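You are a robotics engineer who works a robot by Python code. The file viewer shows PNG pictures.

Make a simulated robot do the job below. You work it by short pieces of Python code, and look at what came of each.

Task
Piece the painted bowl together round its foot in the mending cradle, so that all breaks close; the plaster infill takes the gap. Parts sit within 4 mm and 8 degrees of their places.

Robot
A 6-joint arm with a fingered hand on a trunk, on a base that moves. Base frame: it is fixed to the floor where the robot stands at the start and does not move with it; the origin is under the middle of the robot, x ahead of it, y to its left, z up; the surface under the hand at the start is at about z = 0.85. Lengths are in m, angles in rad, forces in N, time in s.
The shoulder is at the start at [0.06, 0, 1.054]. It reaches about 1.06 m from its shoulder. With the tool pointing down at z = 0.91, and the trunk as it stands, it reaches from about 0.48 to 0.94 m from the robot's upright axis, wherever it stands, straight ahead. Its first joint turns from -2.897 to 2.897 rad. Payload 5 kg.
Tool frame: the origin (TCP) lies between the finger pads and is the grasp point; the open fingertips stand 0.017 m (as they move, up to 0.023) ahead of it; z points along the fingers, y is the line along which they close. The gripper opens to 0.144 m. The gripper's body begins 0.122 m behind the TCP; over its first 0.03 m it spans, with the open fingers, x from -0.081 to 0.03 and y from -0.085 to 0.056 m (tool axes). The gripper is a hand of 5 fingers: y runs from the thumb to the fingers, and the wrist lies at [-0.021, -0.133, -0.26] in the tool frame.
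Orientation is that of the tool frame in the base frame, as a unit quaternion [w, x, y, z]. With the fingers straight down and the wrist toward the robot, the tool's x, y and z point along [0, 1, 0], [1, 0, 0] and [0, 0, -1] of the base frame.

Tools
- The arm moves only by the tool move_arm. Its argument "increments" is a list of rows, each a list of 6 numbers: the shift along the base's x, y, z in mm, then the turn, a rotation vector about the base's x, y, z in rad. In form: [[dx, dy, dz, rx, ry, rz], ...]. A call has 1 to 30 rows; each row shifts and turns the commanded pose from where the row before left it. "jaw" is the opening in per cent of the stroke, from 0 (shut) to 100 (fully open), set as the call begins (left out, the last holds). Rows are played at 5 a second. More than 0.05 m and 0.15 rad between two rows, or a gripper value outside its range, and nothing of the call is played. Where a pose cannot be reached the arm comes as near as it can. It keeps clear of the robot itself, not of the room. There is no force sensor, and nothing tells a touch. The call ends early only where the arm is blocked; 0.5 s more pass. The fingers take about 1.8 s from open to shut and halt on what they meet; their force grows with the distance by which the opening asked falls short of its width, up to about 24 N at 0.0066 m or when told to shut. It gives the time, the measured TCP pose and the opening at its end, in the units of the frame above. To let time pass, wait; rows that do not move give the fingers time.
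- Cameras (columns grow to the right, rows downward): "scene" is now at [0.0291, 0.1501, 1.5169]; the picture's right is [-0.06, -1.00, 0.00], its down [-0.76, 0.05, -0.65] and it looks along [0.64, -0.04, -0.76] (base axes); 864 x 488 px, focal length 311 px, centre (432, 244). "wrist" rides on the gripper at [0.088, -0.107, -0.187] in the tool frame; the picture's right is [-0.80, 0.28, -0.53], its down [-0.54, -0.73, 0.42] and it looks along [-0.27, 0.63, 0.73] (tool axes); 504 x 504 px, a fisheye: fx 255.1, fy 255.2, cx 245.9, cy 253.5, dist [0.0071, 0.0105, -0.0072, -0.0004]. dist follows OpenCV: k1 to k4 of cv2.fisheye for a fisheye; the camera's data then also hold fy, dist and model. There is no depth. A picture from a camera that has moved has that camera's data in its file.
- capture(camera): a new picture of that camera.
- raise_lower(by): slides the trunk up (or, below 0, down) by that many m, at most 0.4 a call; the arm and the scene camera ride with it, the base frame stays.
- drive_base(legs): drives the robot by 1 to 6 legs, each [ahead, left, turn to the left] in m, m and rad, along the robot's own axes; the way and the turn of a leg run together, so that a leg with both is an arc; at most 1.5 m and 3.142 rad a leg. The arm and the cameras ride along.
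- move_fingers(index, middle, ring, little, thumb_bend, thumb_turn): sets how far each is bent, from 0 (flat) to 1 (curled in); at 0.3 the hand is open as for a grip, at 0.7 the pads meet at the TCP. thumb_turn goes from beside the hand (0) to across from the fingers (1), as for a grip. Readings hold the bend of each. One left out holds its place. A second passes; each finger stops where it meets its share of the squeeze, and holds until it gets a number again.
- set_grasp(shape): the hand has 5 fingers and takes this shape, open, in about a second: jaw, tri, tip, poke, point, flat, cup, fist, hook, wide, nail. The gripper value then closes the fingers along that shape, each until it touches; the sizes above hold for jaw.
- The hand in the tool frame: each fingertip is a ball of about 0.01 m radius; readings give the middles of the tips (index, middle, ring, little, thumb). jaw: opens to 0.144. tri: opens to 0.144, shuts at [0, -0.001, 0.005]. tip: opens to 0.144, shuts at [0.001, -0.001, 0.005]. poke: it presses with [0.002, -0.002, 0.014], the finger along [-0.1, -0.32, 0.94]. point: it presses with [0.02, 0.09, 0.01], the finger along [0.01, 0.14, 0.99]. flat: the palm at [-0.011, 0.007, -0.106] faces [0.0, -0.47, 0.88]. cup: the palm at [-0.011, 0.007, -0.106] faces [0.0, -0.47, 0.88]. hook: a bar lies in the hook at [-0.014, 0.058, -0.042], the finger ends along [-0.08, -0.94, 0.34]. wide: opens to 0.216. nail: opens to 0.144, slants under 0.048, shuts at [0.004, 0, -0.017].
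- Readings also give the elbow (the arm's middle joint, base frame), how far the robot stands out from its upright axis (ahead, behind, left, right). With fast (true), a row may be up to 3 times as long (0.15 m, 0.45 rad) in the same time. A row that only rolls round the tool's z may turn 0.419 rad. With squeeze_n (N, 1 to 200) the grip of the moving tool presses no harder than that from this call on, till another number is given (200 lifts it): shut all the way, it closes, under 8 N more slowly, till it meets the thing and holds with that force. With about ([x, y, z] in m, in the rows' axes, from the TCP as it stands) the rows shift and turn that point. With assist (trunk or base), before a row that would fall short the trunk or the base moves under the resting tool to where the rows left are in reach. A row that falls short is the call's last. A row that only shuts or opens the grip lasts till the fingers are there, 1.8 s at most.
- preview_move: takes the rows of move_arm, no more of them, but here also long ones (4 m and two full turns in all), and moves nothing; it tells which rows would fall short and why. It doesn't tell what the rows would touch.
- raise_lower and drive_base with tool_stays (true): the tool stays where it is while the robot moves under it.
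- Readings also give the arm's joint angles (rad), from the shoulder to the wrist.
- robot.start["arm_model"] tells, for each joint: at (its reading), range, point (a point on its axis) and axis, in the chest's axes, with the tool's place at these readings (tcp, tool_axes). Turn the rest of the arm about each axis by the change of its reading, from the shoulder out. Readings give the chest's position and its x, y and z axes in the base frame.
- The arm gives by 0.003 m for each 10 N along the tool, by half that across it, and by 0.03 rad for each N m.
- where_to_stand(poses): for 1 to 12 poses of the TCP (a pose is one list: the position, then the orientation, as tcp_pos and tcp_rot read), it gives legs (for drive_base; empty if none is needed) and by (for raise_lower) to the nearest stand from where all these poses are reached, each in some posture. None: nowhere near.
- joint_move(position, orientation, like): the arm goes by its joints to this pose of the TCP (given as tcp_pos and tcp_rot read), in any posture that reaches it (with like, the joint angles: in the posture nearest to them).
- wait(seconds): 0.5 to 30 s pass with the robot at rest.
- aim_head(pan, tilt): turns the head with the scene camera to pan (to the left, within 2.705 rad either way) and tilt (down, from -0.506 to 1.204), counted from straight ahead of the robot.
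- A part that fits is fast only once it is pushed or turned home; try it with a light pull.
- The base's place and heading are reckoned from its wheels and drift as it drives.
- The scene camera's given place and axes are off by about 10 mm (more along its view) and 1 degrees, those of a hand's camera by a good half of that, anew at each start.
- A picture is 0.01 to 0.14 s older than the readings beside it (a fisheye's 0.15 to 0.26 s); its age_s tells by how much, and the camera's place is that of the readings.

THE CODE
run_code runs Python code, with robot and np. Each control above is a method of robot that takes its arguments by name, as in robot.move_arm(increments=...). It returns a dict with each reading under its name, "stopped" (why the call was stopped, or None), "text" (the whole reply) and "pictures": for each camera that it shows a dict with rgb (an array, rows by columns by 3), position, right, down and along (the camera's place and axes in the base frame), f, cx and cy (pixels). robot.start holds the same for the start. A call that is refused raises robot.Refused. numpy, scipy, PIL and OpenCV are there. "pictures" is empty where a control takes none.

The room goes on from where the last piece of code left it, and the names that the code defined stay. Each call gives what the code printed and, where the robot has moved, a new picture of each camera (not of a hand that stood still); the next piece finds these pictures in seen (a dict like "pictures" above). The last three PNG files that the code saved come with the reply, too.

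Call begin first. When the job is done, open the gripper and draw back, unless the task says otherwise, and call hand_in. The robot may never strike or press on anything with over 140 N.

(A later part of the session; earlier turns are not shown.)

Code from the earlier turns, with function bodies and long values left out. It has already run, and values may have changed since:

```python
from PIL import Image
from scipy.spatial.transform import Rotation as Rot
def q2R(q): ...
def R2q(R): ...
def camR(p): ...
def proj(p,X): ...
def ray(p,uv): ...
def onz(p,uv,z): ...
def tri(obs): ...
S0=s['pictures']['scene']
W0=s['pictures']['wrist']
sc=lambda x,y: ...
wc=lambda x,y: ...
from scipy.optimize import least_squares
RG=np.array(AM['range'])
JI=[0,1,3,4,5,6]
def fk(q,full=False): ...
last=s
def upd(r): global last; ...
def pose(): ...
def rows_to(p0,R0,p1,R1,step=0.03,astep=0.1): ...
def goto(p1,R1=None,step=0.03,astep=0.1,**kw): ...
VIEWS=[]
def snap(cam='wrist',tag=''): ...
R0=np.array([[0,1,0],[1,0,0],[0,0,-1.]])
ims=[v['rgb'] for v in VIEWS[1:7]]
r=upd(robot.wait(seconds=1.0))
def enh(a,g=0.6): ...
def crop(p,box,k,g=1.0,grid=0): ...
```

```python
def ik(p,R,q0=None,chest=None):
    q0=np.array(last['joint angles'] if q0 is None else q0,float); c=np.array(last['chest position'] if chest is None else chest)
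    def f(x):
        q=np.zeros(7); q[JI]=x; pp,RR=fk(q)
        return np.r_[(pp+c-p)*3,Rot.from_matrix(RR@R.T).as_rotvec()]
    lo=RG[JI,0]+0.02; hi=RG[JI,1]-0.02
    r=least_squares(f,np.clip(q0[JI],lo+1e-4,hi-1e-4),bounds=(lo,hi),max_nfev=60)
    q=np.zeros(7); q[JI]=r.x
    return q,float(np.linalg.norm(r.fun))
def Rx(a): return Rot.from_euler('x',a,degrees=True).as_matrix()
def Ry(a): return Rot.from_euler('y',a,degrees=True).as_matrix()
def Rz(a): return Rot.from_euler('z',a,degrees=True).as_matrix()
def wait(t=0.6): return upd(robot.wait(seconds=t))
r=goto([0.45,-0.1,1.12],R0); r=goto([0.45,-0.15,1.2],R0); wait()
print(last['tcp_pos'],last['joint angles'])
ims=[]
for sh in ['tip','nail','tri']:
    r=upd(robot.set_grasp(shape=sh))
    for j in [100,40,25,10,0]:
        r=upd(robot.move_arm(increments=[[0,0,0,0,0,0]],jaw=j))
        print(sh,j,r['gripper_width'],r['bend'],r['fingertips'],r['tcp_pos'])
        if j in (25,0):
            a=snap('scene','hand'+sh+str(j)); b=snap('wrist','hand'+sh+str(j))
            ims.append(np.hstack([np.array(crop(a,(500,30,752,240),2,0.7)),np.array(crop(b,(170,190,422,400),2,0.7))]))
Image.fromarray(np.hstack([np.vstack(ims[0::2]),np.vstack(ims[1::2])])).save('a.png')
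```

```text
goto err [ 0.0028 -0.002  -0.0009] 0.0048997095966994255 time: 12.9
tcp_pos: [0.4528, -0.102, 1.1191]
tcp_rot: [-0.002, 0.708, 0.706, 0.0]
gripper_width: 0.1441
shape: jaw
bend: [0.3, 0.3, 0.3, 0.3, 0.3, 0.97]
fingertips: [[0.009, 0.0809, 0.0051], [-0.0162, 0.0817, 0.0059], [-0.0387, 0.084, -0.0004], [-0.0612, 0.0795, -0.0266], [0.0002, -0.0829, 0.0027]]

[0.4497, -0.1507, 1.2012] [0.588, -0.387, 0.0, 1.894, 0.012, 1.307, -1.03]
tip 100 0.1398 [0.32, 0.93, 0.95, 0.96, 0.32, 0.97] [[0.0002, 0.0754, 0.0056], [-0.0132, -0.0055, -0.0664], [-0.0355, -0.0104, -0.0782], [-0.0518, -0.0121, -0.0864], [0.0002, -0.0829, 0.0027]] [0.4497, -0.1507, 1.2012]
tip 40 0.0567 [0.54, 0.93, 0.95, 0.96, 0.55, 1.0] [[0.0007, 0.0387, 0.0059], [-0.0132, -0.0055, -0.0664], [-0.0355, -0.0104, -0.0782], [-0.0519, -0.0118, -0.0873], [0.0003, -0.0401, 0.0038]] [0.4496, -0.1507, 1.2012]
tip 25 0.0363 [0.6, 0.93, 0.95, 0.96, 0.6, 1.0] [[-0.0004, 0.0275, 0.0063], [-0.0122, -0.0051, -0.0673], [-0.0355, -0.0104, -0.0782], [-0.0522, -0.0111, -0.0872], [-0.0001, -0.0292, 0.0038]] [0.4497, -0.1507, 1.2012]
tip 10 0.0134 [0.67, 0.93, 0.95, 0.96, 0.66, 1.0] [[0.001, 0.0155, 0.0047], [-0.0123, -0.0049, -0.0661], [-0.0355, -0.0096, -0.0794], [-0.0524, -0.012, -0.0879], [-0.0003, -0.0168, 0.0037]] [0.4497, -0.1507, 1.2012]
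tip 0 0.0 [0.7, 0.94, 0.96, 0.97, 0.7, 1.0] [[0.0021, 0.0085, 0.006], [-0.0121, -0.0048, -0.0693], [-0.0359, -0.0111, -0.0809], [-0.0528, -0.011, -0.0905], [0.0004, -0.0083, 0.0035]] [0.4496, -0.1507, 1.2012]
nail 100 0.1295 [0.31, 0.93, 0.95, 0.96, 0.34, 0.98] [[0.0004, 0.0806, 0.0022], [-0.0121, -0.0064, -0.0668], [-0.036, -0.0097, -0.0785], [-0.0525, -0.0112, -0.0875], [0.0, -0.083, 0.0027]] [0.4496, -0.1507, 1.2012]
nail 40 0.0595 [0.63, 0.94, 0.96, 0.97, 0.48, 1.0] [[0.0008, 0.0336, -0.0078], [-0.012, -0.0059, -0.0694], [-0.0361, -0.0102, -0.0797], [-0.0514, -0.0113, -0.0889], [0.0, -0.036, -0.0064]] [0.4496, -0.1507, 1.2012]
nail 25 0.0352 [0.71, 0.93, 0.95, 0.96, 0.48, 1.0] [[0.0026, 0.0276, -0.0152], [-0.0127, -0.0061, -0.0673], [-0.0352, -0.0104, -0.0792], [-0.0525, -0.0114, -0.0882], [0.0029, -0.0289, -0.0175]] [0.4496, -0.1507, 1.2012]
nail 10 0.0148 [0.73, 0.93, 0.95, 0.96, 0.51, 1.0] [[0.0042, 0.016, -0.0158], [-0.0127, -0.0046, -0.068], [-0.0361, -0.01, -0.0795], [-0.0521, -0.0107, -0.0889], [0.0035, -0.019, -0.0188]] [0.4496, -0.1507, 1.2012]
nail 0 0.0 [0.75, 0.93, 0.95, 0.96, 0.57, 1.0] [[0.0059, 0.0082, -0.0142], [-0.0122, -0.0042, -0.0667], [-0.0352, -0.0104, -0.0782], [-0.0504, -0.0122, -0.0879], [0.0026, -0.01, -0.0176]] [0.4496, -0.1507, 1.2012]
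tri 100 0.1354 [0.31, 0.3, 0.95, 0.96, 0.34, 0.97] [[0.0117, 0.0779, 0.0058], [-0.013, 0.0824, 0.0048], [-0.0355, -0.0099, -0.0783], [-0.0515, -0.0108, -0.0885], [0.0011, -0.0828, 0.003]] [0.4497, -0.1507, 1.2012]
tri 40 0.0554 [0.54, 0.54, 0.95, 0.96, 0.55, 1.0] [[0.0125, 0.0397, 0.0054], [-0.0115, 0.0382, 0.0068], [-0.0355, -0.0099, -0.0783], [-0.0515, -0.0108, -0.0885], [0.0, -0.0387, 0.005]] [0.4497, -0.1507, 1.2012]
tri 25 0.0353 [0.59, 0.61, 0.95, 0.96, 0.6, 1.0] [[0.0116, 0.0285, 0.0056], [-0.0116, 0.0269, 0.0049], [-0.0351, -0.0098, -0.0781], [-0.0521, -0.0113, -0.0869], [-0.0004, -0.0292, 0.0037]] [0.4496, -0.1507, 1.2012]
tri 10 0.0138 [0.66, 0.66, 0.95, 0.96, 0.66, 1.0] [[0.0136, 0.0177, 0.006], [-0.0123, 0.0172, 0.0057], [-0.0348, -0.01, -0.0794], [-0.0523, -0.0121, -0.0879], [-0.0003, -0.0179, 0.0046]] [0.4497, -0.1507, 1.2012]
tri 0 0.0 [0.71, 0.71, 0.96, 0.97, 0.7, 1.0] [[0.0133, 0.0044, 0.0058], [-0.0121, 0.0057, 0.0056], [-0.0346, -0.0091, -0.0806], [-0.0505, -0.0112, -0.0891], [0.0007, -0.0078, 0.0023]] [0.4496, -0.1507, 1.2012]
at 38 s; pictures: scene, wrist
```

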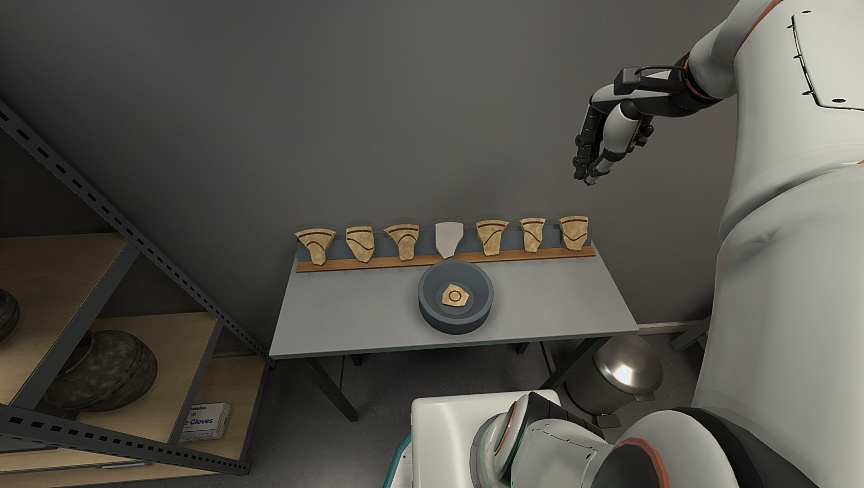

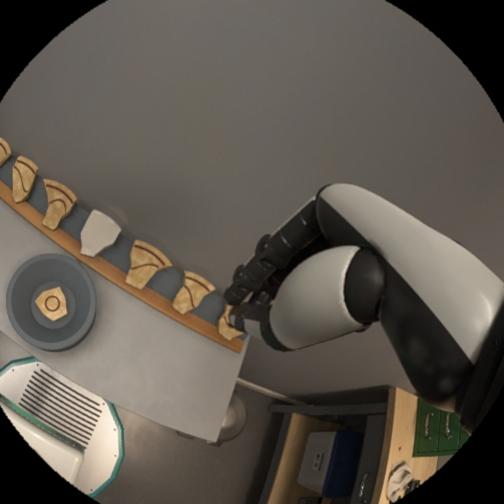

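View /workdir/runs/start0/a.png

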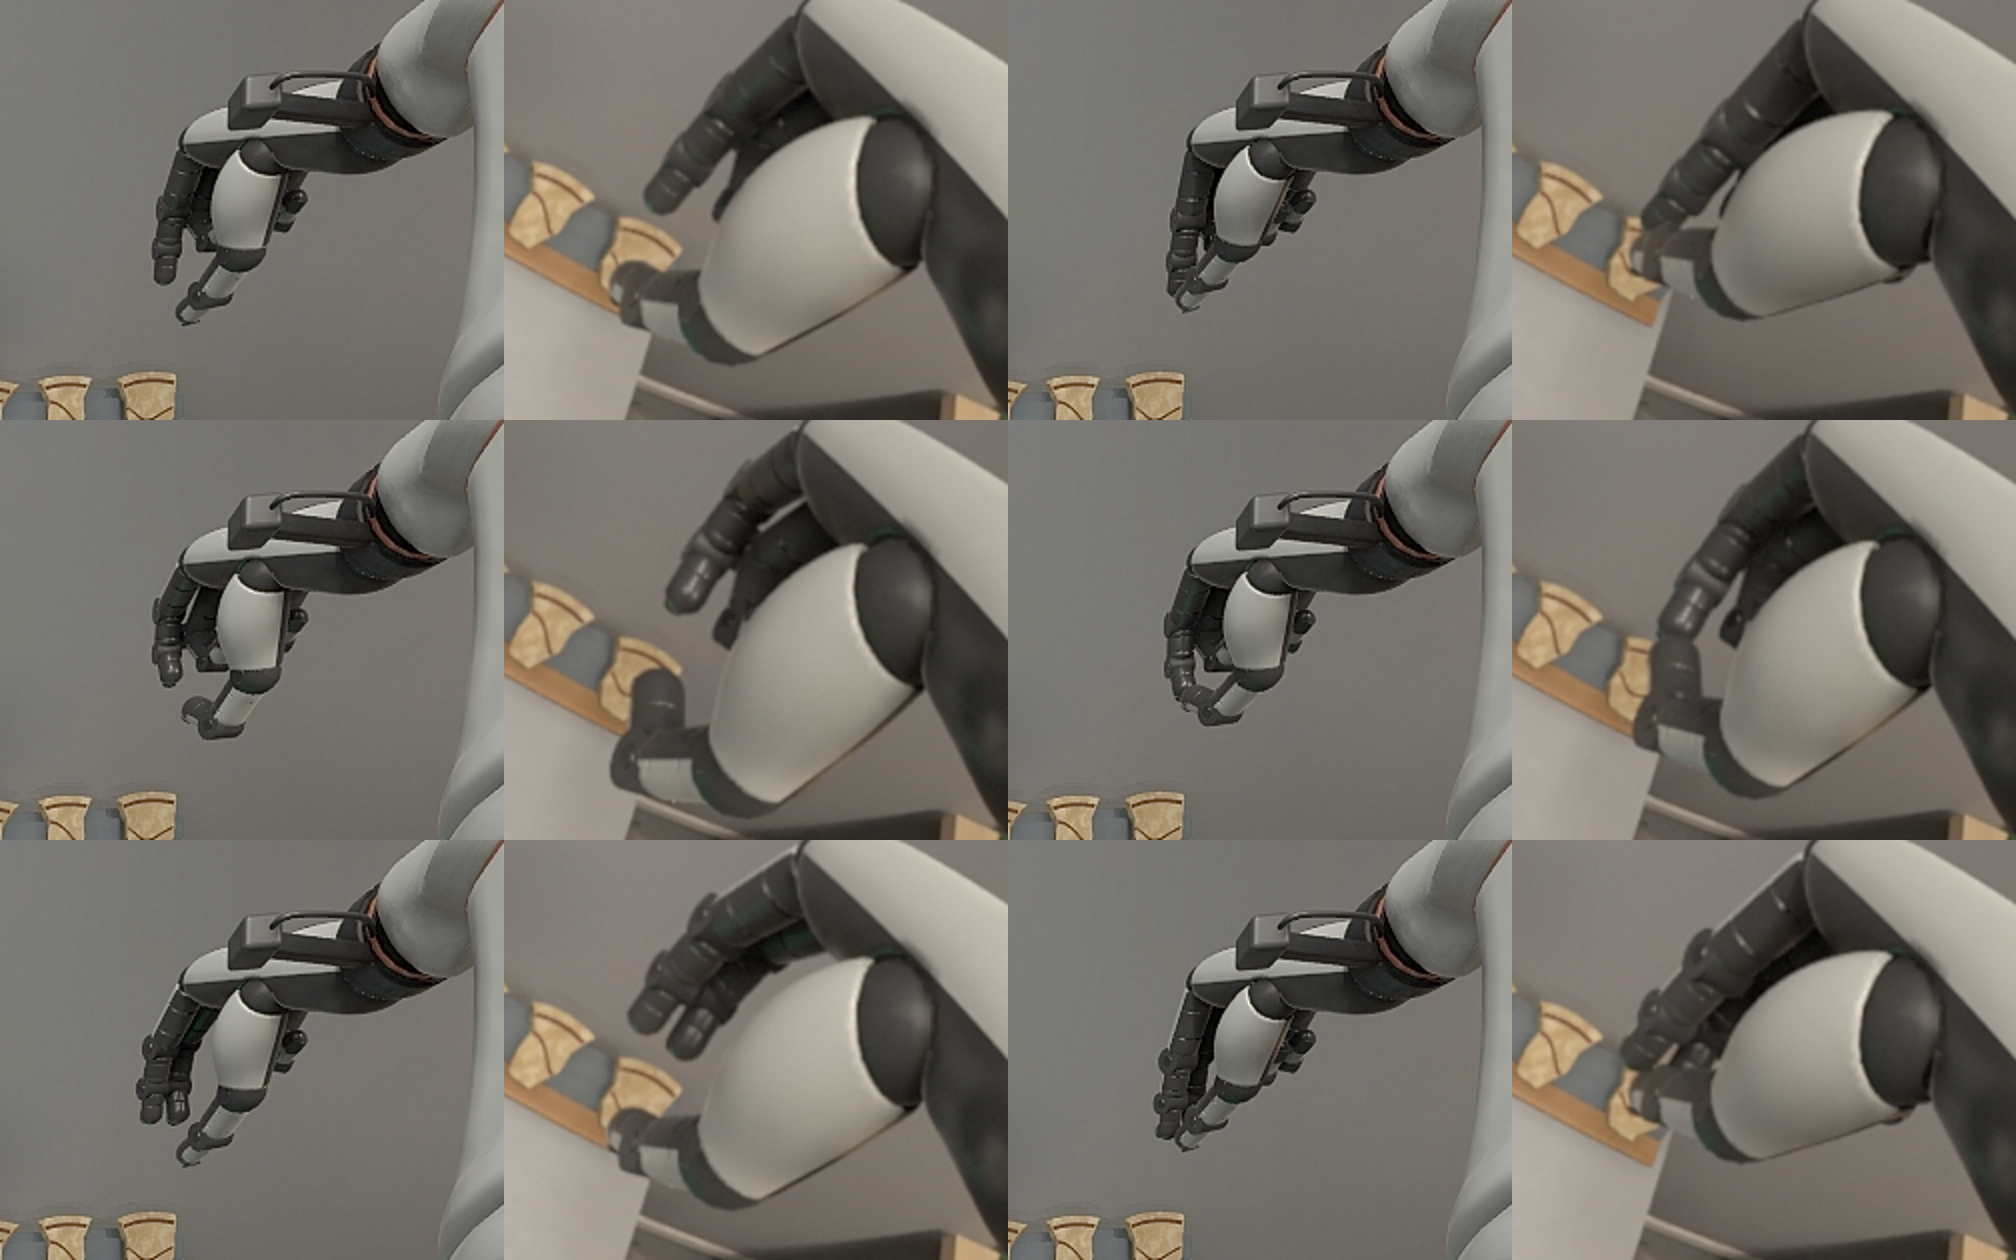

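```python
S1=seen['scene']
print('skirt bottom',onz(S1,[(645,334),(680,332)],0))
# hand-eye nominal
v=VIEWS[1]
CP=v['tR'].T@(v['position']-v['tp']); CR=v['tR'].T@camR(v)
for v in VIEWS:
    if v['cam']=='wrist' and v['tag'] in('surv','w0'): print(v['tR'].T@(v['position']-v['tp']), Rot.from_matrix(CR.T@v['tR'].T@camR(v)).as_rotvec())
# spheres of hand (tool frame), near-shut
HS=np.array([[0,0,0.005,0.022],[0,0.035,-0.03,0.028],[0,0.04,-0.07,0.028],[0.005,0.03,-0.12,0.03],[-0.055,0.03,-0.12,0.03],[-0.05,0.02,-0.06,0.035],[0,-0.04,-0.03,0.025],[0,-0.05,-0.09,0.035],
 [0,-0.04,-0.16,0.04],[-0.045,-0.04,-0.16,0.04],[0.088,-0.107,-0.187,0.03],[0.04,-0.12,-0.22,0.04],[-0.021,-0.133,-0.26,0.065]])
def clear(p,R,HS=HS):
    P=p+HS[:,:3]@R.T; r=HS[:,3]
    dw=0.63-(P[:,0]+r)
    dt=P[:,2]-r-0.86
    dc=np.hypot(np.maximum(np.hypot(P[:,0]-0.408,P[:,1]-0.073)-0.095,0),np.maximum(P[:,2]-0.925,0))-r
    dr=np.hypot(np.maximum(0.52-P[:,0],0),np.maximum(P[:,2]-0.945,0))-r
    ds=0.62-(P[:,1]+r)
    return min(dw.min(),dt.min(),dc.min(),dr.min(),ds.min())
def plan_view(C,T,q0=None,minclear=0.035,pix=[(140,230),(160,170),(110,280),(200,130)]):
    d=np.array(T,float)-C; d/=np.linalg.norm(d); best=[]
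    pc=dict(W0); pc.update(right=np.array([1.,0,0]),down=np.array([0,1.,0]),along=np.array([0,0,1.]))
    for px in pix:
        dt=CR@ray(pc,px)[0]
        A=Rot.align_vectors([d],[R0@dt])[0].as_matrix()@R0
        for a in range(-90,91,10):
            R=Rot.from_rotvec(d*np.radians(a)).as_matrix()@A; p=C-R@CP
            c=clear(p,R)
            if c<minclear: continue
            best.append((Rot.from_matrix(R@R0.T).magnitude(),c,p,R))
    best.sort(key=lambda x:x[0])
    for b in best[:12]:
        q,e=ik(b[2],b[3],q0)
        if e<1e-4 and abs(q[5])>0.3: return b[2],b[3],q,b[1]
    return None
YS=[0.43,0.31,0.19,0.07,-0.05,-0.17,-0.29]
for y in YS[::-1]:
  for D,el in [(0.22,45),(0.25,50),(0.22,70)]:
    T=np.array([0.565,y,0.9]); C=T+D*np.array([-np.cos(np.radians(el)),0,np.sin(np.radians(el))])
    o=plan_view(C,T)
    print(y,D,el,None if o is None else (o[0],Rot.from_matrix(o[1]@R0.T).as_rotvec(),o[2],round(o[3],3)))
```

```text
skirt bottom [[ 0.6366 -0.9845  0.    ]
 [ 0.6356 -1.17    0.    ]]
[ 0.0887 -0.109  -0.1894] [ 0. -0.  0.]
[ 0.0903 -0.1075 -0.188 ] [-0.0006  0.0007 -0.002 ]
[ 0.0882 -0.1077 -0.1889] [-0.001   0.002  -0.0021]
[ 0.0881 -0.1083 -0.1882] [-0.0014  0.002  -0.003 ]
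[ 0.0879 -0.1078 -0.1896] [-0.0015  0.0028 -0.0034]
[ 0.088  -0.1069 -0.1898] [-0.0027  0.0019 -0.0031]
-0.29 0.22 45 None
-0.29 0.25 50 None
-0.29 0.22 70 None
-0.17 0.22 45 None
-0.17 0.25 50 None
-0.17 0.22 70 None
-0.05 0.22 45 None
-0.05 0.25 50 None
-0.05 0.22 70 None
0.07 0.22 45 None
0.07 0.25 50 None
0.07 0.22 70 None
0.19 0.22 45 None
0.19 0.25 50 None
0.19 0.22 70 None
0.31 0.22 45 None
0.31 0.25 50 None
0.31 0.22 70 None
0.43 0.22 45 None
0.43 0.25 50 None
0.43 0.22 70 None
at 38 s; pictures: none, as the robot has not moved
```

```python
for y in [-0.29,0.07,0.43]:
  for el,az in [(30,0),(45,0),(60,0),(75,0),(45,35),(45,-35),(30,60)]:
   for D in [0.22,0.25,0.28,0.31,0.34]:
    T=np.array([0.565,y,0.9]); C=T+D*Rz(-az)@np.array([-np.cos(np.radians(el)),0,np.sin(np.radians(el))])
    o=plan_view(C,T,minclear=0.03,pix=[(140,230),(160,170),(110,280),(200,130),(80,200),(70,300),(120,120)])
    if o: break
   print(y,D,el,az,None if o is None else (o[0],Rot.from_matrix(o[1]@R0.T).as_rotvec(),o[2],round(o[3],3)))
```

```text
-0.29 0.25 30 0 (array([ 0.5152, -0.4564,  1.0138]), array([-0.9069, -0.3475,  0.1422]), array([ 0.9181,  0.0857,  0.    ,  2.2524, -0.654 , -0.679 , -0.2157]), np.float64(0.044))
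-0.29 0.28 45 0 (array([ 0.4231, -0.4577,  0.942 ]), array([-0.3045,  0.0755, -0.3045]), array([ 0.947 ,  0.1345,  0.    ,  2.0365,  0.3661,  0.389 , -1.2328]), np.float64(0.037))
-0.29 0.25 60 0 (array([ 0.3951, -0.4081,  0.9174]), array([-0.0428,  0.4279, -0.6142]), array([ 0.846 ,  0.2527,  0.    ,  1.8607, -0.3613,  0.8666, -0.4181]), np.float64(0.031))
-0.29 0.22 75 0 (array([ 0.3862, -0.3638,  0.9246]), array([ 0.0416,  0.7264, -0.8513]), array([ 0.7456,  0.3753,  0.    ,  1.6913, -0.646 ,  1.3286, -0.1889]), np.float64(0.038))
-0.29 0.22 45 35 (array([ 0.5518, -0.401 ,  1.0058]), array([-0.5263, -0.499 , -0.3784]), array([ 0.7141,  0.0579,  0.    ,  2.3136,  0.0151, -0.6086, -0.1494]), np.float64(0.032))
-0.29 0.34 45 -35 (array([ 0.4012, -0.4952,  0.9168]), array([ 0.1672,  0.2918, -0.1882]), array([ 1.0938,  0.5646,  0.    ,  1.4277,  0.0483,  1.2536, -1.3858]), np.float64(0.03))
-0.29 0.22 30 60 (array([ 0.4727, -0.3594,  0.9846]), array([-0.9722,  0.1759, -0.4724]), array([ 0.2891,  0.1102,  0.    ,  2.2455, -1.9241,  1.0296,  0.8508]), np.float64(0.031))
0.07 0.25 30 0 (array([ 0.5402, -0.0654,  1.0018]), array([-1.1102, -0.1345,  0.5148]), array([-0.2767, -0.2173,  0.    ,  2.5362, -1.9839,  0.7463,  0.62  ]), np.float64(0.033))
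0.07 0.25 45 0 (array([ 0.5322, -0.1039,  1.0087]), array([-0.7962, -0.0779,  0.1751]), array([-0.1274, -0.246 ,  0.    ,  2.4231, -1.5692,  0.6669,  0.5927]), np.float64(0.038))
0.07 0.28 60 0 (array([ 0.4473, -0.1015,  0.9822]), array([-0.3795,  0.3206, -0.2191]), array([ 0.001 , -0.1998,  0.    ,  2.2478, -0.8568,  1.0146,  0.1515]), np.float64(0.034))
0.07 0.28 75 0 (array([ 0.4905, -0.0873,  0.9948]), array([-0.2424,  0.3082, -0.42  ]), array([ 0.0137, -0.0911,  0.    ,  2.0926, -0.8027,  1.0836,  0.2889]), np.float64(0.033))
0.07 0.22 45 35 (array([ 0.5518, -0.041 ,  1.0058]), array([-0.5263, -0.499 , -0.3784]), array([-0.3885, -0.1229,  0.    ,  2.5103,  1.686 , -1.1739, -0.8575]), np.float64(0.032))
0.07 0.34 45 -35 (array([ 0.4012, -0.1352,  0.9168]), array([ 0.1672,  0.2918, -0.1882]), array([ 0.58  , -0.162 ,  0.    ,  2.3617,  0.1647,  0.8188, -0.8201]), np.float64(0.03))
0.07 0.22 30 60 (array([0.4727, 0.0006, 0.9846]), array([-0.9722,  0.1759, -0.4724]), array([-0.5775,  0.2459,  0.    ,  2.0674, -1.6307,  1.8017,  0.661 ]), np.float64(0.031))
0.43 0.25 30 0 (array([0.5413, 0.2943, 1.0206]), array([-0.6887, -0.622 ,  0.1539]), array([-1.0406,  0.2304,  0.    ,  2.1296,  1.9262, -1.4666, -1.0787]), np.float64(0.05))
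0.43 0.25 45 0 (array([0.5322, 0.2561, 1.0087]), array([-0.7962, -0.0779,  0.1751]), array([-0.9129,  0.2749,  0.    ,  1.8398, -1.4976,  1.4395,  0.548 ]), np.float64(0.038))
0.43 0.25 60 0 (array([0.3951, 0.3119, 0.9174]), array([-0.0428,  0.4279, -0.6142]), array([-0.8105,  0.2053,  0.    ,  1.9233, -0.6893,  1.3583,  1.1411]), np.float64(0.031))
0.43 0.22 75 0 (array([0.3862, 0.3562, 0.9246]), array([ 0.0416,  0.7264, -0.8513]), array([-0.7175,  0.3407,  0.    ,  1.7406, -0.4496,  1.5586,  1.0608]), np.float64(0.038))
0.43 0.22 45 35 (array([0.5518, 0.319 , 1.0058]), array([-0.5263, -0.499 , -0.3784]), array([-1.0352,  0.4838,  0.    ,  1.7206, -1.845 ,  1.7972,  1.2391]), np.float64(0.032))
0.43 0.34 45 -35 (array([0.3066, 0.4088, 0.9449]), array([ 0.9588,  0.7659, -0.9913]), array([-0.7978, -0.2032,  0.    ,  2.5271,  0.6455,  0.4667,  1.2784]), np.float64(0.038))
0.43 0.34 30 60 None
at 38 s; pictures: none, as the robot has not moved
```

```python
def interp(p0,R0_,p1,R1,t):
    return p0+(np.array(p1)-p0)*t, Rot.from_rotvec(Rot.from_matrix(R1@R0_.T).as_rotvec()*t).as_matrix()@R0_
def check_path(wps,q=None,start=None,clearf=None):
    p,R=pose() if start is None else start
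    q=np.array(last['joint angles']) if q is None else q; mc=9; me=0; mj=0; m5=9
    for p1,R1 in wps:
        n=int(max(2,np.linalg.norm(p1-p)/0.03,Rot.from_matrix(R1@R.T).magnitude()/0.1))
        for t in np.linspace(0,1,n+1)[1:]:
            pp,RR=interp(p,R,p1,R1,t); q2,e=ik(pp,RR,q); mj=max(mj,np.abs(q2-q).max()); q=q2; me=max(me,e); mc=min(mc,(clearf or clear)(pp,RR)); m5=min(m5,abs(q[5]))
        p,R=np.array(p1),R1
    return dict(clear=round(float(mc),4),ikerr=round(me,5),jump=round(float(mj),2),m5=round(float(m5),2),q=q)
def goto(p1,R1=None,step=0.03,astep=0.1,settle=0.6,quiet=True,**kw):
    p0,R0_=pose()
    if R1 is None: R1=R0_
    rows=rows_to(p0,R0_,p1,R1,step,astep)
    while rows:
        r=upd(robot.move_arm(increments=rows[:30],**kw)); rows=rows[30:]
        if r.get('stopped'): print(r['text']); break
    if settle: wait(settle)
    p,R=pose(); e=np.linalg.norm(p-p1); ea=Rot.from_matrix(R1@R.T).magnitude()
    if e>0.006 or ea>0.03 or not quiet: print('goto err',(p-p1)*1000,round(ea,4))
    return r
def safe_goto(p1,R1,minc=0.025,**kw):
    c=check_path([(np.array(p1),R1)])
    if c['clear']<minc or c['ikerr']>1e-3 or c['jump']>0.6: raise Exception('path bad '+str(c))
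    return goto(p1,R1,**kw)
RA=Rot.from_rotvec([-0.7962,-0.0779,0.1751]).as_matrix()@R0
wps=[(np.array([0.5,-0.1,1.08]),RA)]+[(np.array([0.528,y,1.012]),RA) for y in [-0.104,0.016,0.136,0.256,0.136,-0.104,-0.224,-0.344]]
for i in range(1,len(wps)+1): print(check_path(wps[:i]))
```

```text
{'clear': 0.0717, 'ikerr': 0.0, 'jump': 0.24, 'm5': 0.75, 'q': array([-0.1559, -0.4424,  0.    ,  2.3888, -1.2938,  0.7836,  0.1995])}
{'clear': 0.0415, 'ikerr': 0.0, 'jump': 0.24, 'm5': 0.67, 'q': array([-0.1289, -0.2646,  0.    ,  2.4298, -1.5518,  0.6707,  0.5706])}
{'clear': 0.0415, 'ikerr': 0.0, 'jump': 0.24, 'm5': 0.67, 'q': array([-0.4823, -0.1548,  0.    ,  2.3308, -1.5393,  1.0027,  0.5984])}
{'clear': 0.0415, 'ikerr': 0.0, 'jump': 0.24, 'm5': 0.67, 'q': array([-0.7424,  0.0359,  0.    ,  2.1305, -1.5162,  1.2508,  0.5981])}
{'clear': 0.0415, 'ikerr': 0.0, 'jump': 0.24, 'm5': 0.67, 'q': array([-0.9193,  0.2642,  0.    ,  1.8454, -1.4971,  1.4487,  0.5425])}
{'clear': 0.0415, 'ikerr': 0.0, 'jump': 0.24, 'm5': 0.67, 'q': array([-0.7424,  0.0359,  0.    ,  2.1305, -1.5162,  1.2508,  0.5981])}
{'clear': 0.0415, 'ikerr': 0.0, 'jump': 0.24, 'm5': 0.67, 'q': array([-0.1289, -0.2646,  0.    ,  2.4298, -1.5518,  0.6707,  0.5706])}
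{'clear': 0.0415, 'ikerr': 0.0, 'jump': 0.24, 'm5': 0.3, 'q': array([ 0.2585, -0.2403,  0.    ,  2.4089, -1.5932,  0.3002,  0.5803])}
{'clear': 0.0415, 'ikerr': 0.00743, 'jump': 1.05, 'm5': 0.02, 'q': array([ 0.5746, -0.0955,  0.    ,  2.2704, -2.8423,  0.0162,  1.7944])}
at 38 s; pictures: none, as the robot has not moved
```

```python
n0=len(VIEWS)
safe_goto([0.5,-0.1,1.08],RA)
for y in [-0.21,-0.104,0.016,0.136,0.256]:
    safe_goto([0.528,y,1.012],RA,quiet=False); snap('wrist','A')
def mosaic(ims,nc=3):
    ims=[np.array(i) for i in ims]
    while len(ims)%nc: ims.append(np.zeros_like(ims[0]))
    return Image.fromarray(np.vstack([np.hstack(ims[i:i+nc]) for i in range(0,len(ims),nc)]))
mosaic([crop(v,(0,60,300,420),2) for v in VIEWS[n0:]]).save('m1.png')
```

```text
goto err [-3.6  2.7  0.1] 0.0054
goto err [ 0.2 -1.5  0.8] 0.006
goto err [ 4.   1.3 -3. ] 0.0046
goto err [-1.9  0.4  3.2] 0.0048
goto err [ 0.1 -1.6 -1.9] 0.0043
at 51 s; pictures: scene, wrist, m1.png
```

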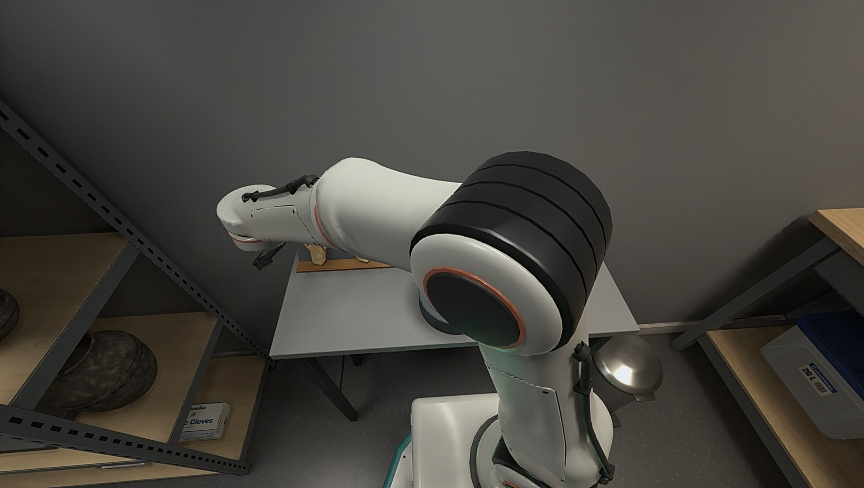

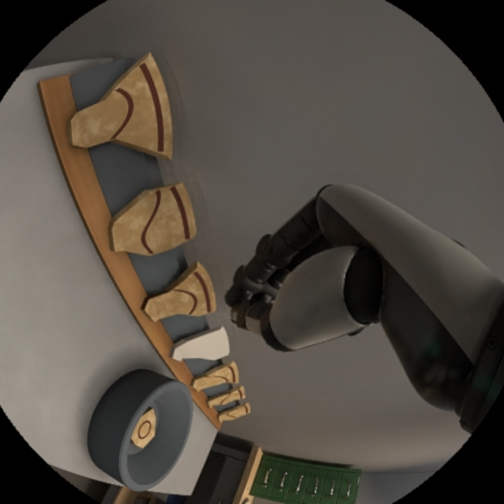

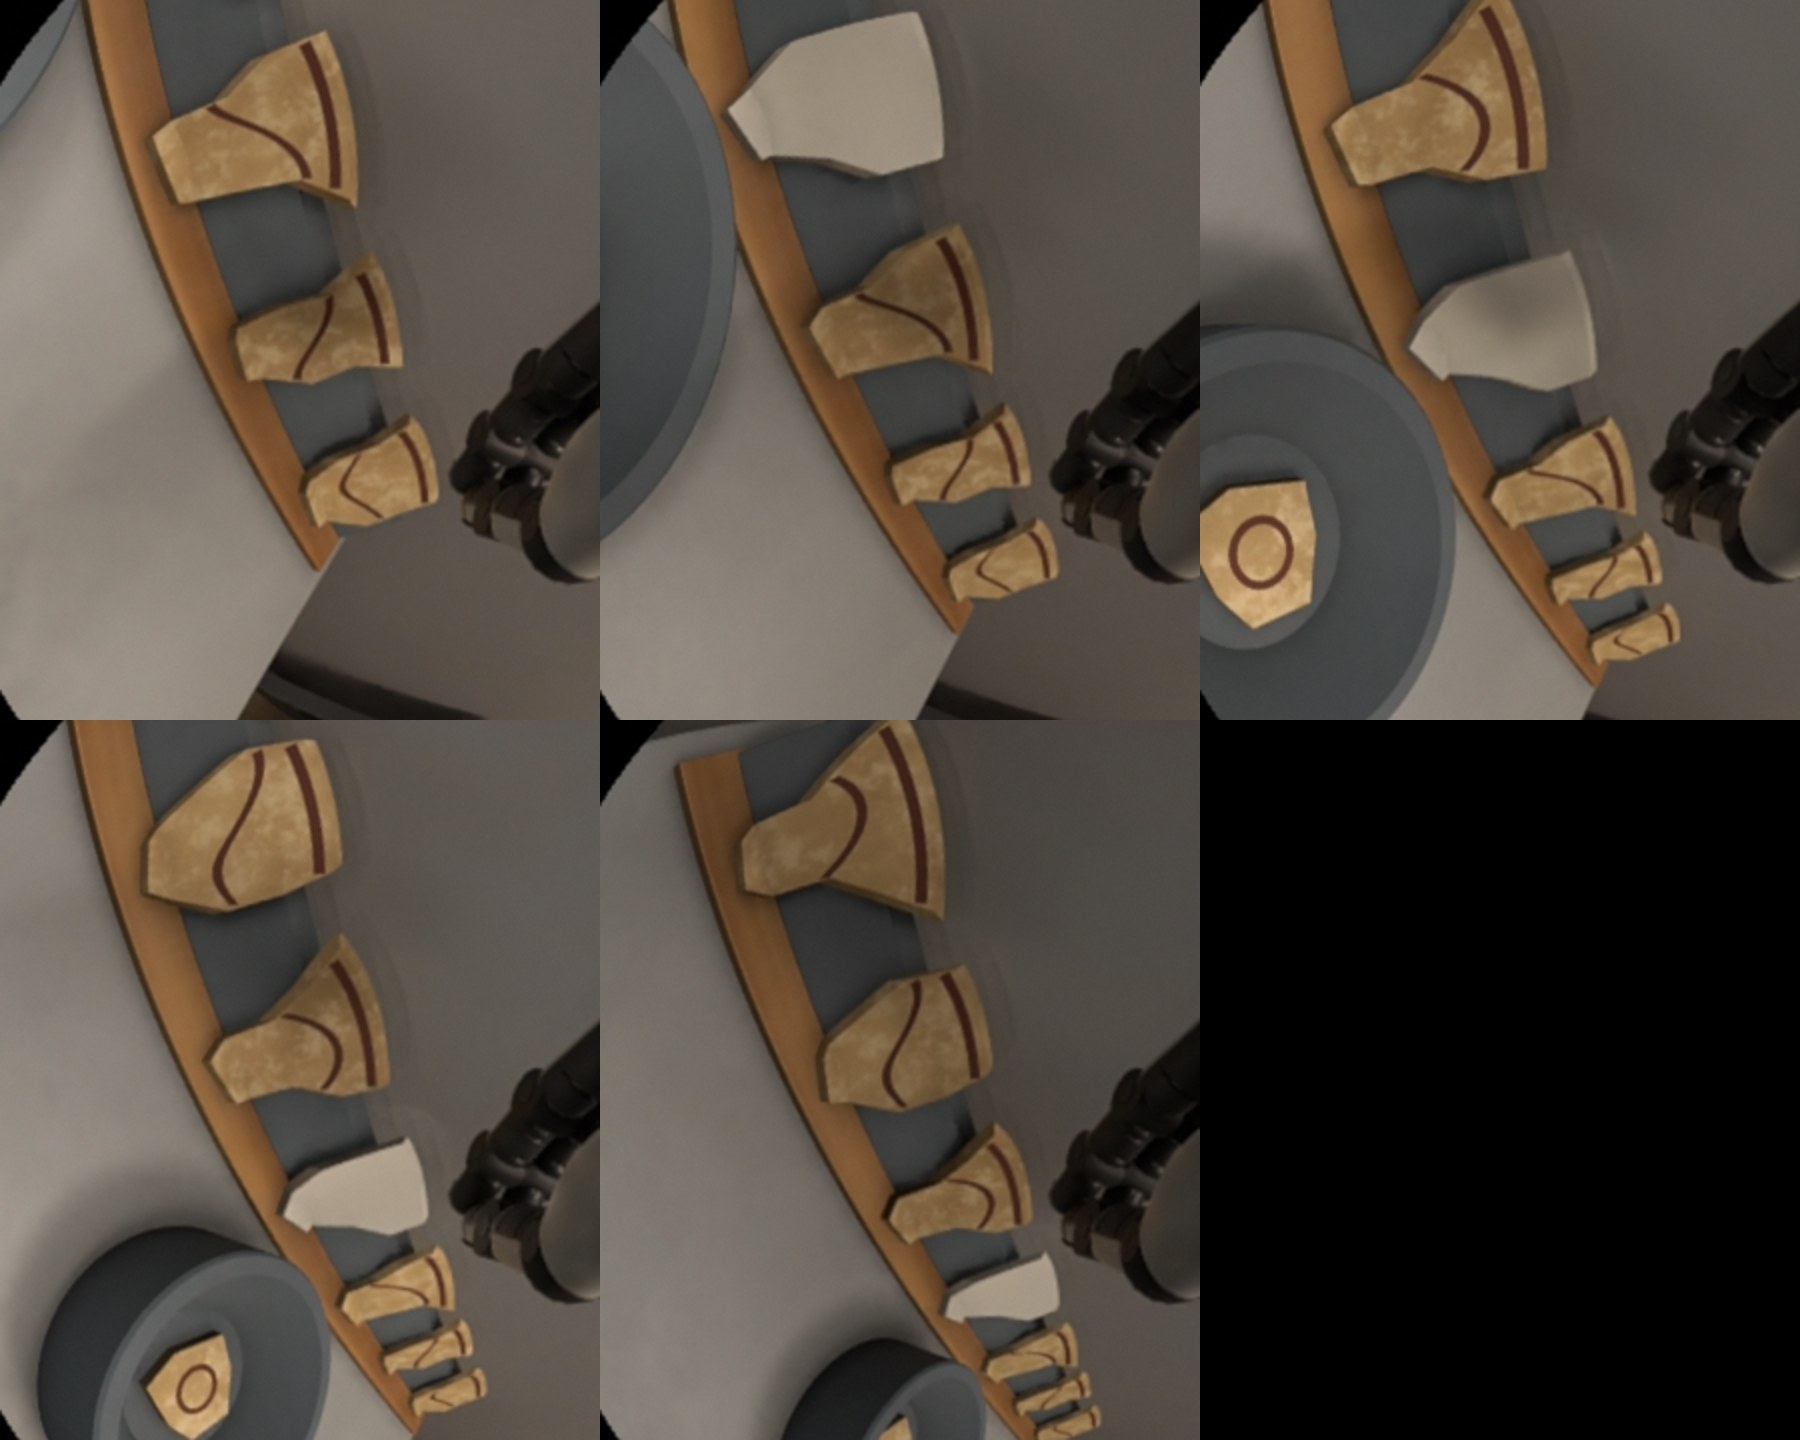

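```python
safe_goto([0.5,0.2,1.05],RA)
pa,Ra=pose()
cum=np.zeros(3)
for d in [[0,0,1]]*5+[[0,0,-1]]*5+[[1,0,0]]*4+[[-1,0,0]]*4+[[0,1,0]]*3+[[0,-1,0]]*3:
    upd(robot.move_arm(increments=[d+[0,0,0]])); cum+=d
    p,R=pose(); print(cum,(p-pa)*1000,Rot.from_matrix(R@Ra.T).as_rotvec()*1000, last['chest position'])
```

```text
[0. 0. 1.] [0.4 0.4 0.2] [ 0.108  -1.0996 -2.5911] [0.0009, 0.0012, 1.0535]
[0. 0. 2.] [0.3 1.  1.3] [0. 0. 0.] [0.0009, 0.0012, 1.0535]
[0. 0. 3.] [0.6 0.8 3.2] [ 4.6169 -1.4137 -0.7098] [0.0009, 0.0012, 1.0535]
[0. 0. 4.] [1.  1.  3.3] [ 0.108  -1.0996 -2.5911] [0.0009, 0.0012, 1.0535]
[0. 0. 5.] [3.3 0.6 4.8] [ 3.3028 -1.3435 -3.9046] [0.0009, 0.0012, 1.0535]
[0. 0. 4.] [3.4 1.1 3. ] [ 3.1944 -0.2439 -1.3134] [0.0009, 0.0012, 1.0535]
[0. 0. 3.] [2.2 1.4 2.9] [ 3.1944 -0.2439 -1.3134] [0.0009, 0.0012, 1.0535]
[0. 0. 2.] [1.8 0.6 1.5] [ 2.0244 -1.6647 -0.8174] [0.0009, 0.0012, 1.0535]
[0. 0. 1.] [2.  0.9 0.5] [ 4.3652  1.1778 -1.8097] [0.0009, 0.0012, 1.0535]
[0. 0. 0.] [ 1.3  0.4 -1.1] [ 1.7727  0.9253 -1.9166] [0.0009, 0.0012, 1.0535]
[1. 0. 0.] [ 2.4 -0.4 -0.4] [ 1.7727  0.9253 -1.9166] [0.0009, 0.0012, 1.0535]
[2. 0. 0.] [ 4.1  0.6 -0.1] [ 1.7727  0.9253 -1.9166] [0.0009, 0.0012, 1.0535]
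[3. 0. 0.] [ 5.  0. -2.] [ 1.7727  0.9253 -1.9166] [0.0009, 0.0012, 1.0535]
[4. 0. 0.] [ 5.6  1.4 -1. ] [ 1.7727  0.9253 -1.9166] [0.0009, 0.0012, 1.0535]
[3. 0. 0.] [ 5.   0.2 -0.8] [ 4.7254 -2.5137 -3.3016] [0.0009, 0.0012, 1.0535]
[2. 0. 0.] [ 3.6 -0.3 -1.4] [ 4.7254 -2.5137 -3.3016] [0.0009, 0.0012, 1.0535]
[1. 0. 0.] [ 4.2  1.5 -1.5] [ 4.7254 -2.5137 -3.3016] [0.0008, 0.0012, 1.0535]
[0. 0. 0.] [ 1.5 -0.2 -0.6] [ 4.7254 -2.5137 -3.3016] [0.0008, 0.0012, 1.0535]
[0. 1. 0.] [ 2.   2.1 -1.2] [ 1.7727  0.9253 -1.9166] [0.0009, 0.0012, 1.0535]
[0. 2. 0.] [ 1.6  3.6 -0.9] [ 1.5299 -2.2698 -1.9878] [0.0009, 0.0012, 1.0535]
[0. 3. 0.] [ 1.8  4.9 -0.7] [ 1.7727  0.9253 -1.9166] [0.0009, 0.0013, 1.0535]
[0. 2. 0.] [ 1.5  3.1 -0.4] [ 4.3652  1.1778 -1.8097] [0.0009, 0.0011, 1.0535]
[0. 1. 0.] [ 1.7  1.3 -1.7] [ 4.3652  1.1778 -1.8097] [0.0009, 0.0011, 1.0535]
[0. 0. 0.] [ 1.4  0.1 -0.6] [ 2.7006 -0.8482 -2.4845] [0.0009, 0.0011, 1.0535]
at 65 s; pictures: scene, wrist
```

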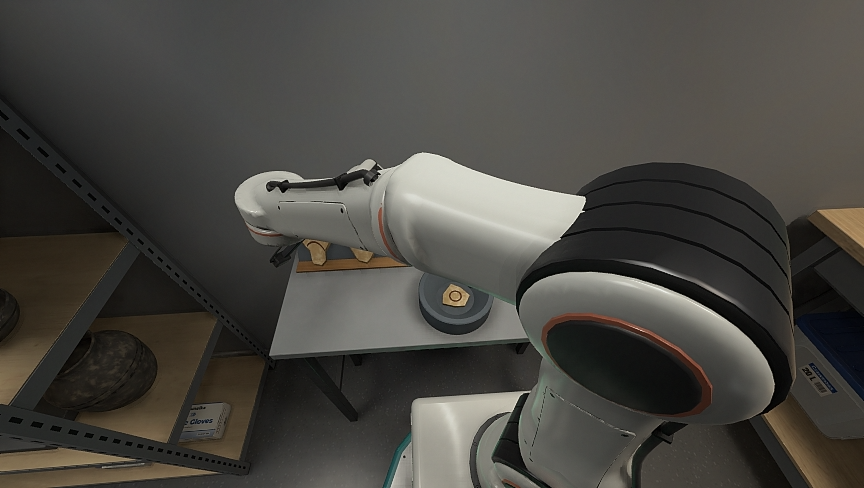

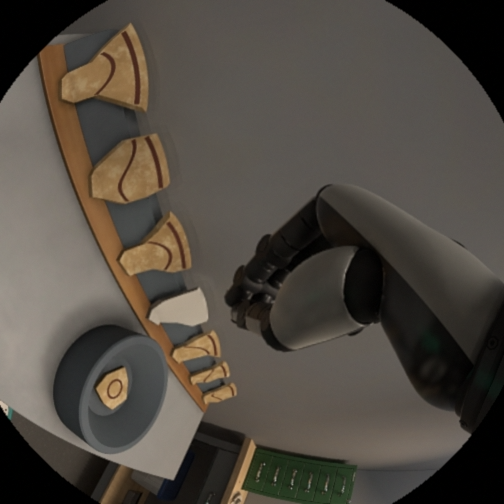

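```python
cmd=[pa+np.array([0.0012,0.0005,-0.0006]),Rot.from_rotvec([0.002,0,-0.002]).as_matrix()@Ra]
ERR=[]
def mv(rows,**kw):
    r=upd(robot.move_arm(increments=rows,**kw))
    for w in rows:
        cmd[0]=cmd[0]+np.array(w[:3])/1000; cmd[1]=Rot.from_rotvec(w[3:]).as_matrix()@cmd[1]
    p,R=pose()
    if r.get('stopped') or np.linalg.norm(p-cmd[0])>0.012:
        print('!!',(p-cmd[0])*1000,r['text']); raise Exception('move stopped or off')
    return r
def goto(p1,R1=None,step=0.03,astep=0.1,settle=0.6,quiet=True,**kw):
    if R1 is None: R1=cmd[1]
    rows=rows_to(cmd[0],cmd[1],p1,R1,step,astep)
    while rows:
        r=mv(rows[:30],**kw); rows=rows[30:]
    if settle: wait(settle)
    p,R=pose(); e=(p-cmd[0])*1000; ea=Rot.from_matrix(R@cmd[1].T).as_rotvec()*1000; ERR.append(np.r_[e,ea])
    if not quiet or np.linalg.norm(e)>5: print('err mm',e.round(1),'mrad',ea.round(0))
    return r
PIX=[(140,230),(160,170),(110,280),(200,130),(80,200),(90,300),(120,120)]
def findview(T,el,az,Ds=(0.2,0.22,0.25,0.28,0.31,0.34),q0=None):
    for D in Ds:
        C=np.array(T)+D*Rz(-az)@np.array([-np.cos(np.radians(el)),0,np.sin(np.radians(el))])
        o=plan_view(C,T,q0=q0,minclear=0.03,pix=PIX)
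        if o and o[2][5]>0.3: return o+(D,)
PL=[]
for T,el,az in [([0.565,0.43,0.9],70,0),([0.565,0.28,0.9],75,0),([0.565,0.13,0.9],75,0),([0.407,0.073,0.88],89,0),([0.407,0.073,0.88],60,0),([0.407,0.073,0.88],60,120),([0.407,0.073,0.88],65,-90),([0.565,-0.05,0.9],75,0),([0.565,-0.17,0.9],70,0),([0.565,-0.29,0.9],72,0),([0.565,-0.29,0.9],45,0),([0.565,-0.17,0.9],45,0)]:
    o=findview(T,el,az,q0=np.array([0,-0.2,0,2.2,-0.5,1.0,0]))
    print(T,el,az,None if o is None else (o[0],Rot.from_matrix(o[1]@R0.T).as_rotvec(),o[2],round(o[3],3),o[4]))
    if o: PL.append(o)
```

```text
[0.565, 0.43, 0.9] 70 0 (array([0.4052, 0.3065, 0.9483]), array([-0.1206,  0.5897, -0.5806]), array([-0.7277,  0.2826,  0.    ,  1.7497, -0.6703,  1.5967,  0.8289]), np.float64(0.036), 0.25)
[0.565, 0.28, 0.9] 75 0 (array([0.3637, 0.2676, 0.9496]), array([ 0.2505,  0.7693, -1.1389]), array([-0.521 ,  0.0338,  0.    ,  2.0731, -0.3   ,  1.4526,  1.1858]), np.float64(0.031), 0.25)
[0.565, 0.13, 0.9] 75 0 (array([ 0.4905, -0.0273,  0.9948]), array([-0.2424,  0.3082, -0.42  ]), array([-0.135 , -0.0824,  0.    ,  2.0838, -0.8487,  1.1652,  0.4059]), np.float64(0.033), 0.28)
[0.407, 0.073, 0.88] 89 0 (array([ 0.3664, -0.1046,  0.9293]), array([-0.4831,  0.7901, -0.0084]), array([-0.0192,  0.0181,  0.    ,  2.2157, -0.8786,  1.3059, -0.2112]), np.float64(0.031), 0.2)
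[0.407, 0.073, 0.88] 60 0 (array([0.5305, 0.0121, 1.0091]), array([-1.2793, -0.0921,  1.0265]), array([-0.4249, -0.2949,  0.    ,  2.5385, -1.6789,  0.613 , -0.0093]), np.float64(0.03), 0.2)
[0.407, 0.073, 0.88] 60 120 (array([ 0.4031, -0.0589,  0.9827]), array([-0.8197,  0.7416, -0.3135]), array([-0.3088,  0.1792,  0.    ,  2.036 , -1.2916,  1.7673,  0.0936]), np.float64(0.036), 0.2)
[0.407, 0.073, 0.88] 65 -90 (array([0.2251, 0.0489, 0.946 ]), array([ 0.4885,  1.2724, -1.0431]), array([ 0.3951, -0.1117,  0.    ,  2.4675, -0.3113,  1.72  ,  0.1045]), np.float64(0.034), 0.22)
[0.565, -0.05, 0.9] 75 0 (array([ 0.3862, -0.1238,  0.9246]), array([ 0.0416,  0.7264, -0.8513]), array([ 0.3163,  0.057 ,  0.    ,  2.1071, -0.6034,  1.3268,  0.2322]), np.float64(0.038), 0.22)
[0.565, -0.17, 0.9] 70 0 (array([ 0.4052, -0.2935,  0.9483]), array([-0.1206,  0.5897, -0.5806]), array([ 0.5776,  0.1344,  0.    ,  1.9412, -0.6291,  1.1259, -0.2029]), np.float64(0.036), 0.25)
[0.565, -0.29, 0.9] 72 0 (array([ 0.3985, -0.3897,  0.9196]), array([-0.0333,  0.652 , -0.7154]), array([ 0.7548,  0.3755,  0.    ,  1.6958, -0.6112,  1.1914, -0.2787]), np.float64(0.032), 0.22)
[0.565, -0.29, 0.9] 45 0 (array([ 0.4231, -0.4577,  0.942 ]), array([-0.3045,  0.0755, -0.3045]), array([ 0.9491,  0.1356,  0.    ,  2.0351,  0.3686,  0.3902, -1.2374]), np.float64(0.037), 0.28)
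[0.565, -0.17, 0.9] 45 0 (array([ 0.4231, -0.3377,  0.942 ]), array([-0.3045,  0.0755, -0.3045]), array([ 0.7519, -0.1043,  0.    ,  2.3049,  0.0258,  0.3019, -0.7144]), np.float64(0.037), 0.28)
at 65 s; pictures: none, as the robot has not moved
```

```python
def hop(p1,R1,minc=0.028,clearf=None,**kw):
    p1=np.array(p1,float); p0,R0_=cmd[0].copy(),cmd[1].copy()
    for dz,dx in [(0,0),(0.04,0),(0.08,0),(0.08,-0.04),(0.13,0),(0.13,-0.05)]:
        u=np.array([dx,0,dz])
        wps=[(p1,R1)] if dz==0 else [(p0+u,R0_),(p1+u,R1),(p1,R1)]
        c=check_path(wps,start=(p0,R0_),clearf=clearf)
        if c['clear']>=minc and c['ikerr']<1e-3 and c['jump']<0.6:
            for w in wps[:-1]: goto(*w,settle=0)
            return goto(p1,R1,**kw)
    raise Exception('no path '+str(c))
n0=len(VIEWS)
for i in [0,1,2,5,3,7,8,9,10,11]:
    o=PL[i]
    hop(o[0],o[1],quiet=False); snap('wrist','B%d'%i)
mosaic([v['rgb'] for v in VIEWS[n0:]],4).save('m2.png')
```

```text
err mm [4.2 0.4 0.4] mrad [-3.  7. -5.]
err mm [ 0.9 -1.8  1.2] mrad [ 1.  6. -2.]
err mm [-0.1 -0.5 -1.8] mrad [ 2.  4. -1.]
err mm [ 2.5 -2.8  1.9] mrad [-0. -1. -5.]
err mm [ 1.3  1.6 -0.5] mrad [-8. -1. -6.]
err mm [1.8 1.8 1.3] mrad [ 3.  3. -4.]
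err mm [ 3.  -0.1 -2.7] mrad [-1.  0. -2.]
err mm [-0.6 -1.  -0.8] mrad [ 3.  1. -9.]
err mm [ 2.  -0.  -0.7] mrad [ 8. -1. -8.]
err mm [ 3.1 -0.1  0.5] mrad [ 7.  1. -5.]
at 96 s; pictures: scene, wrist
```

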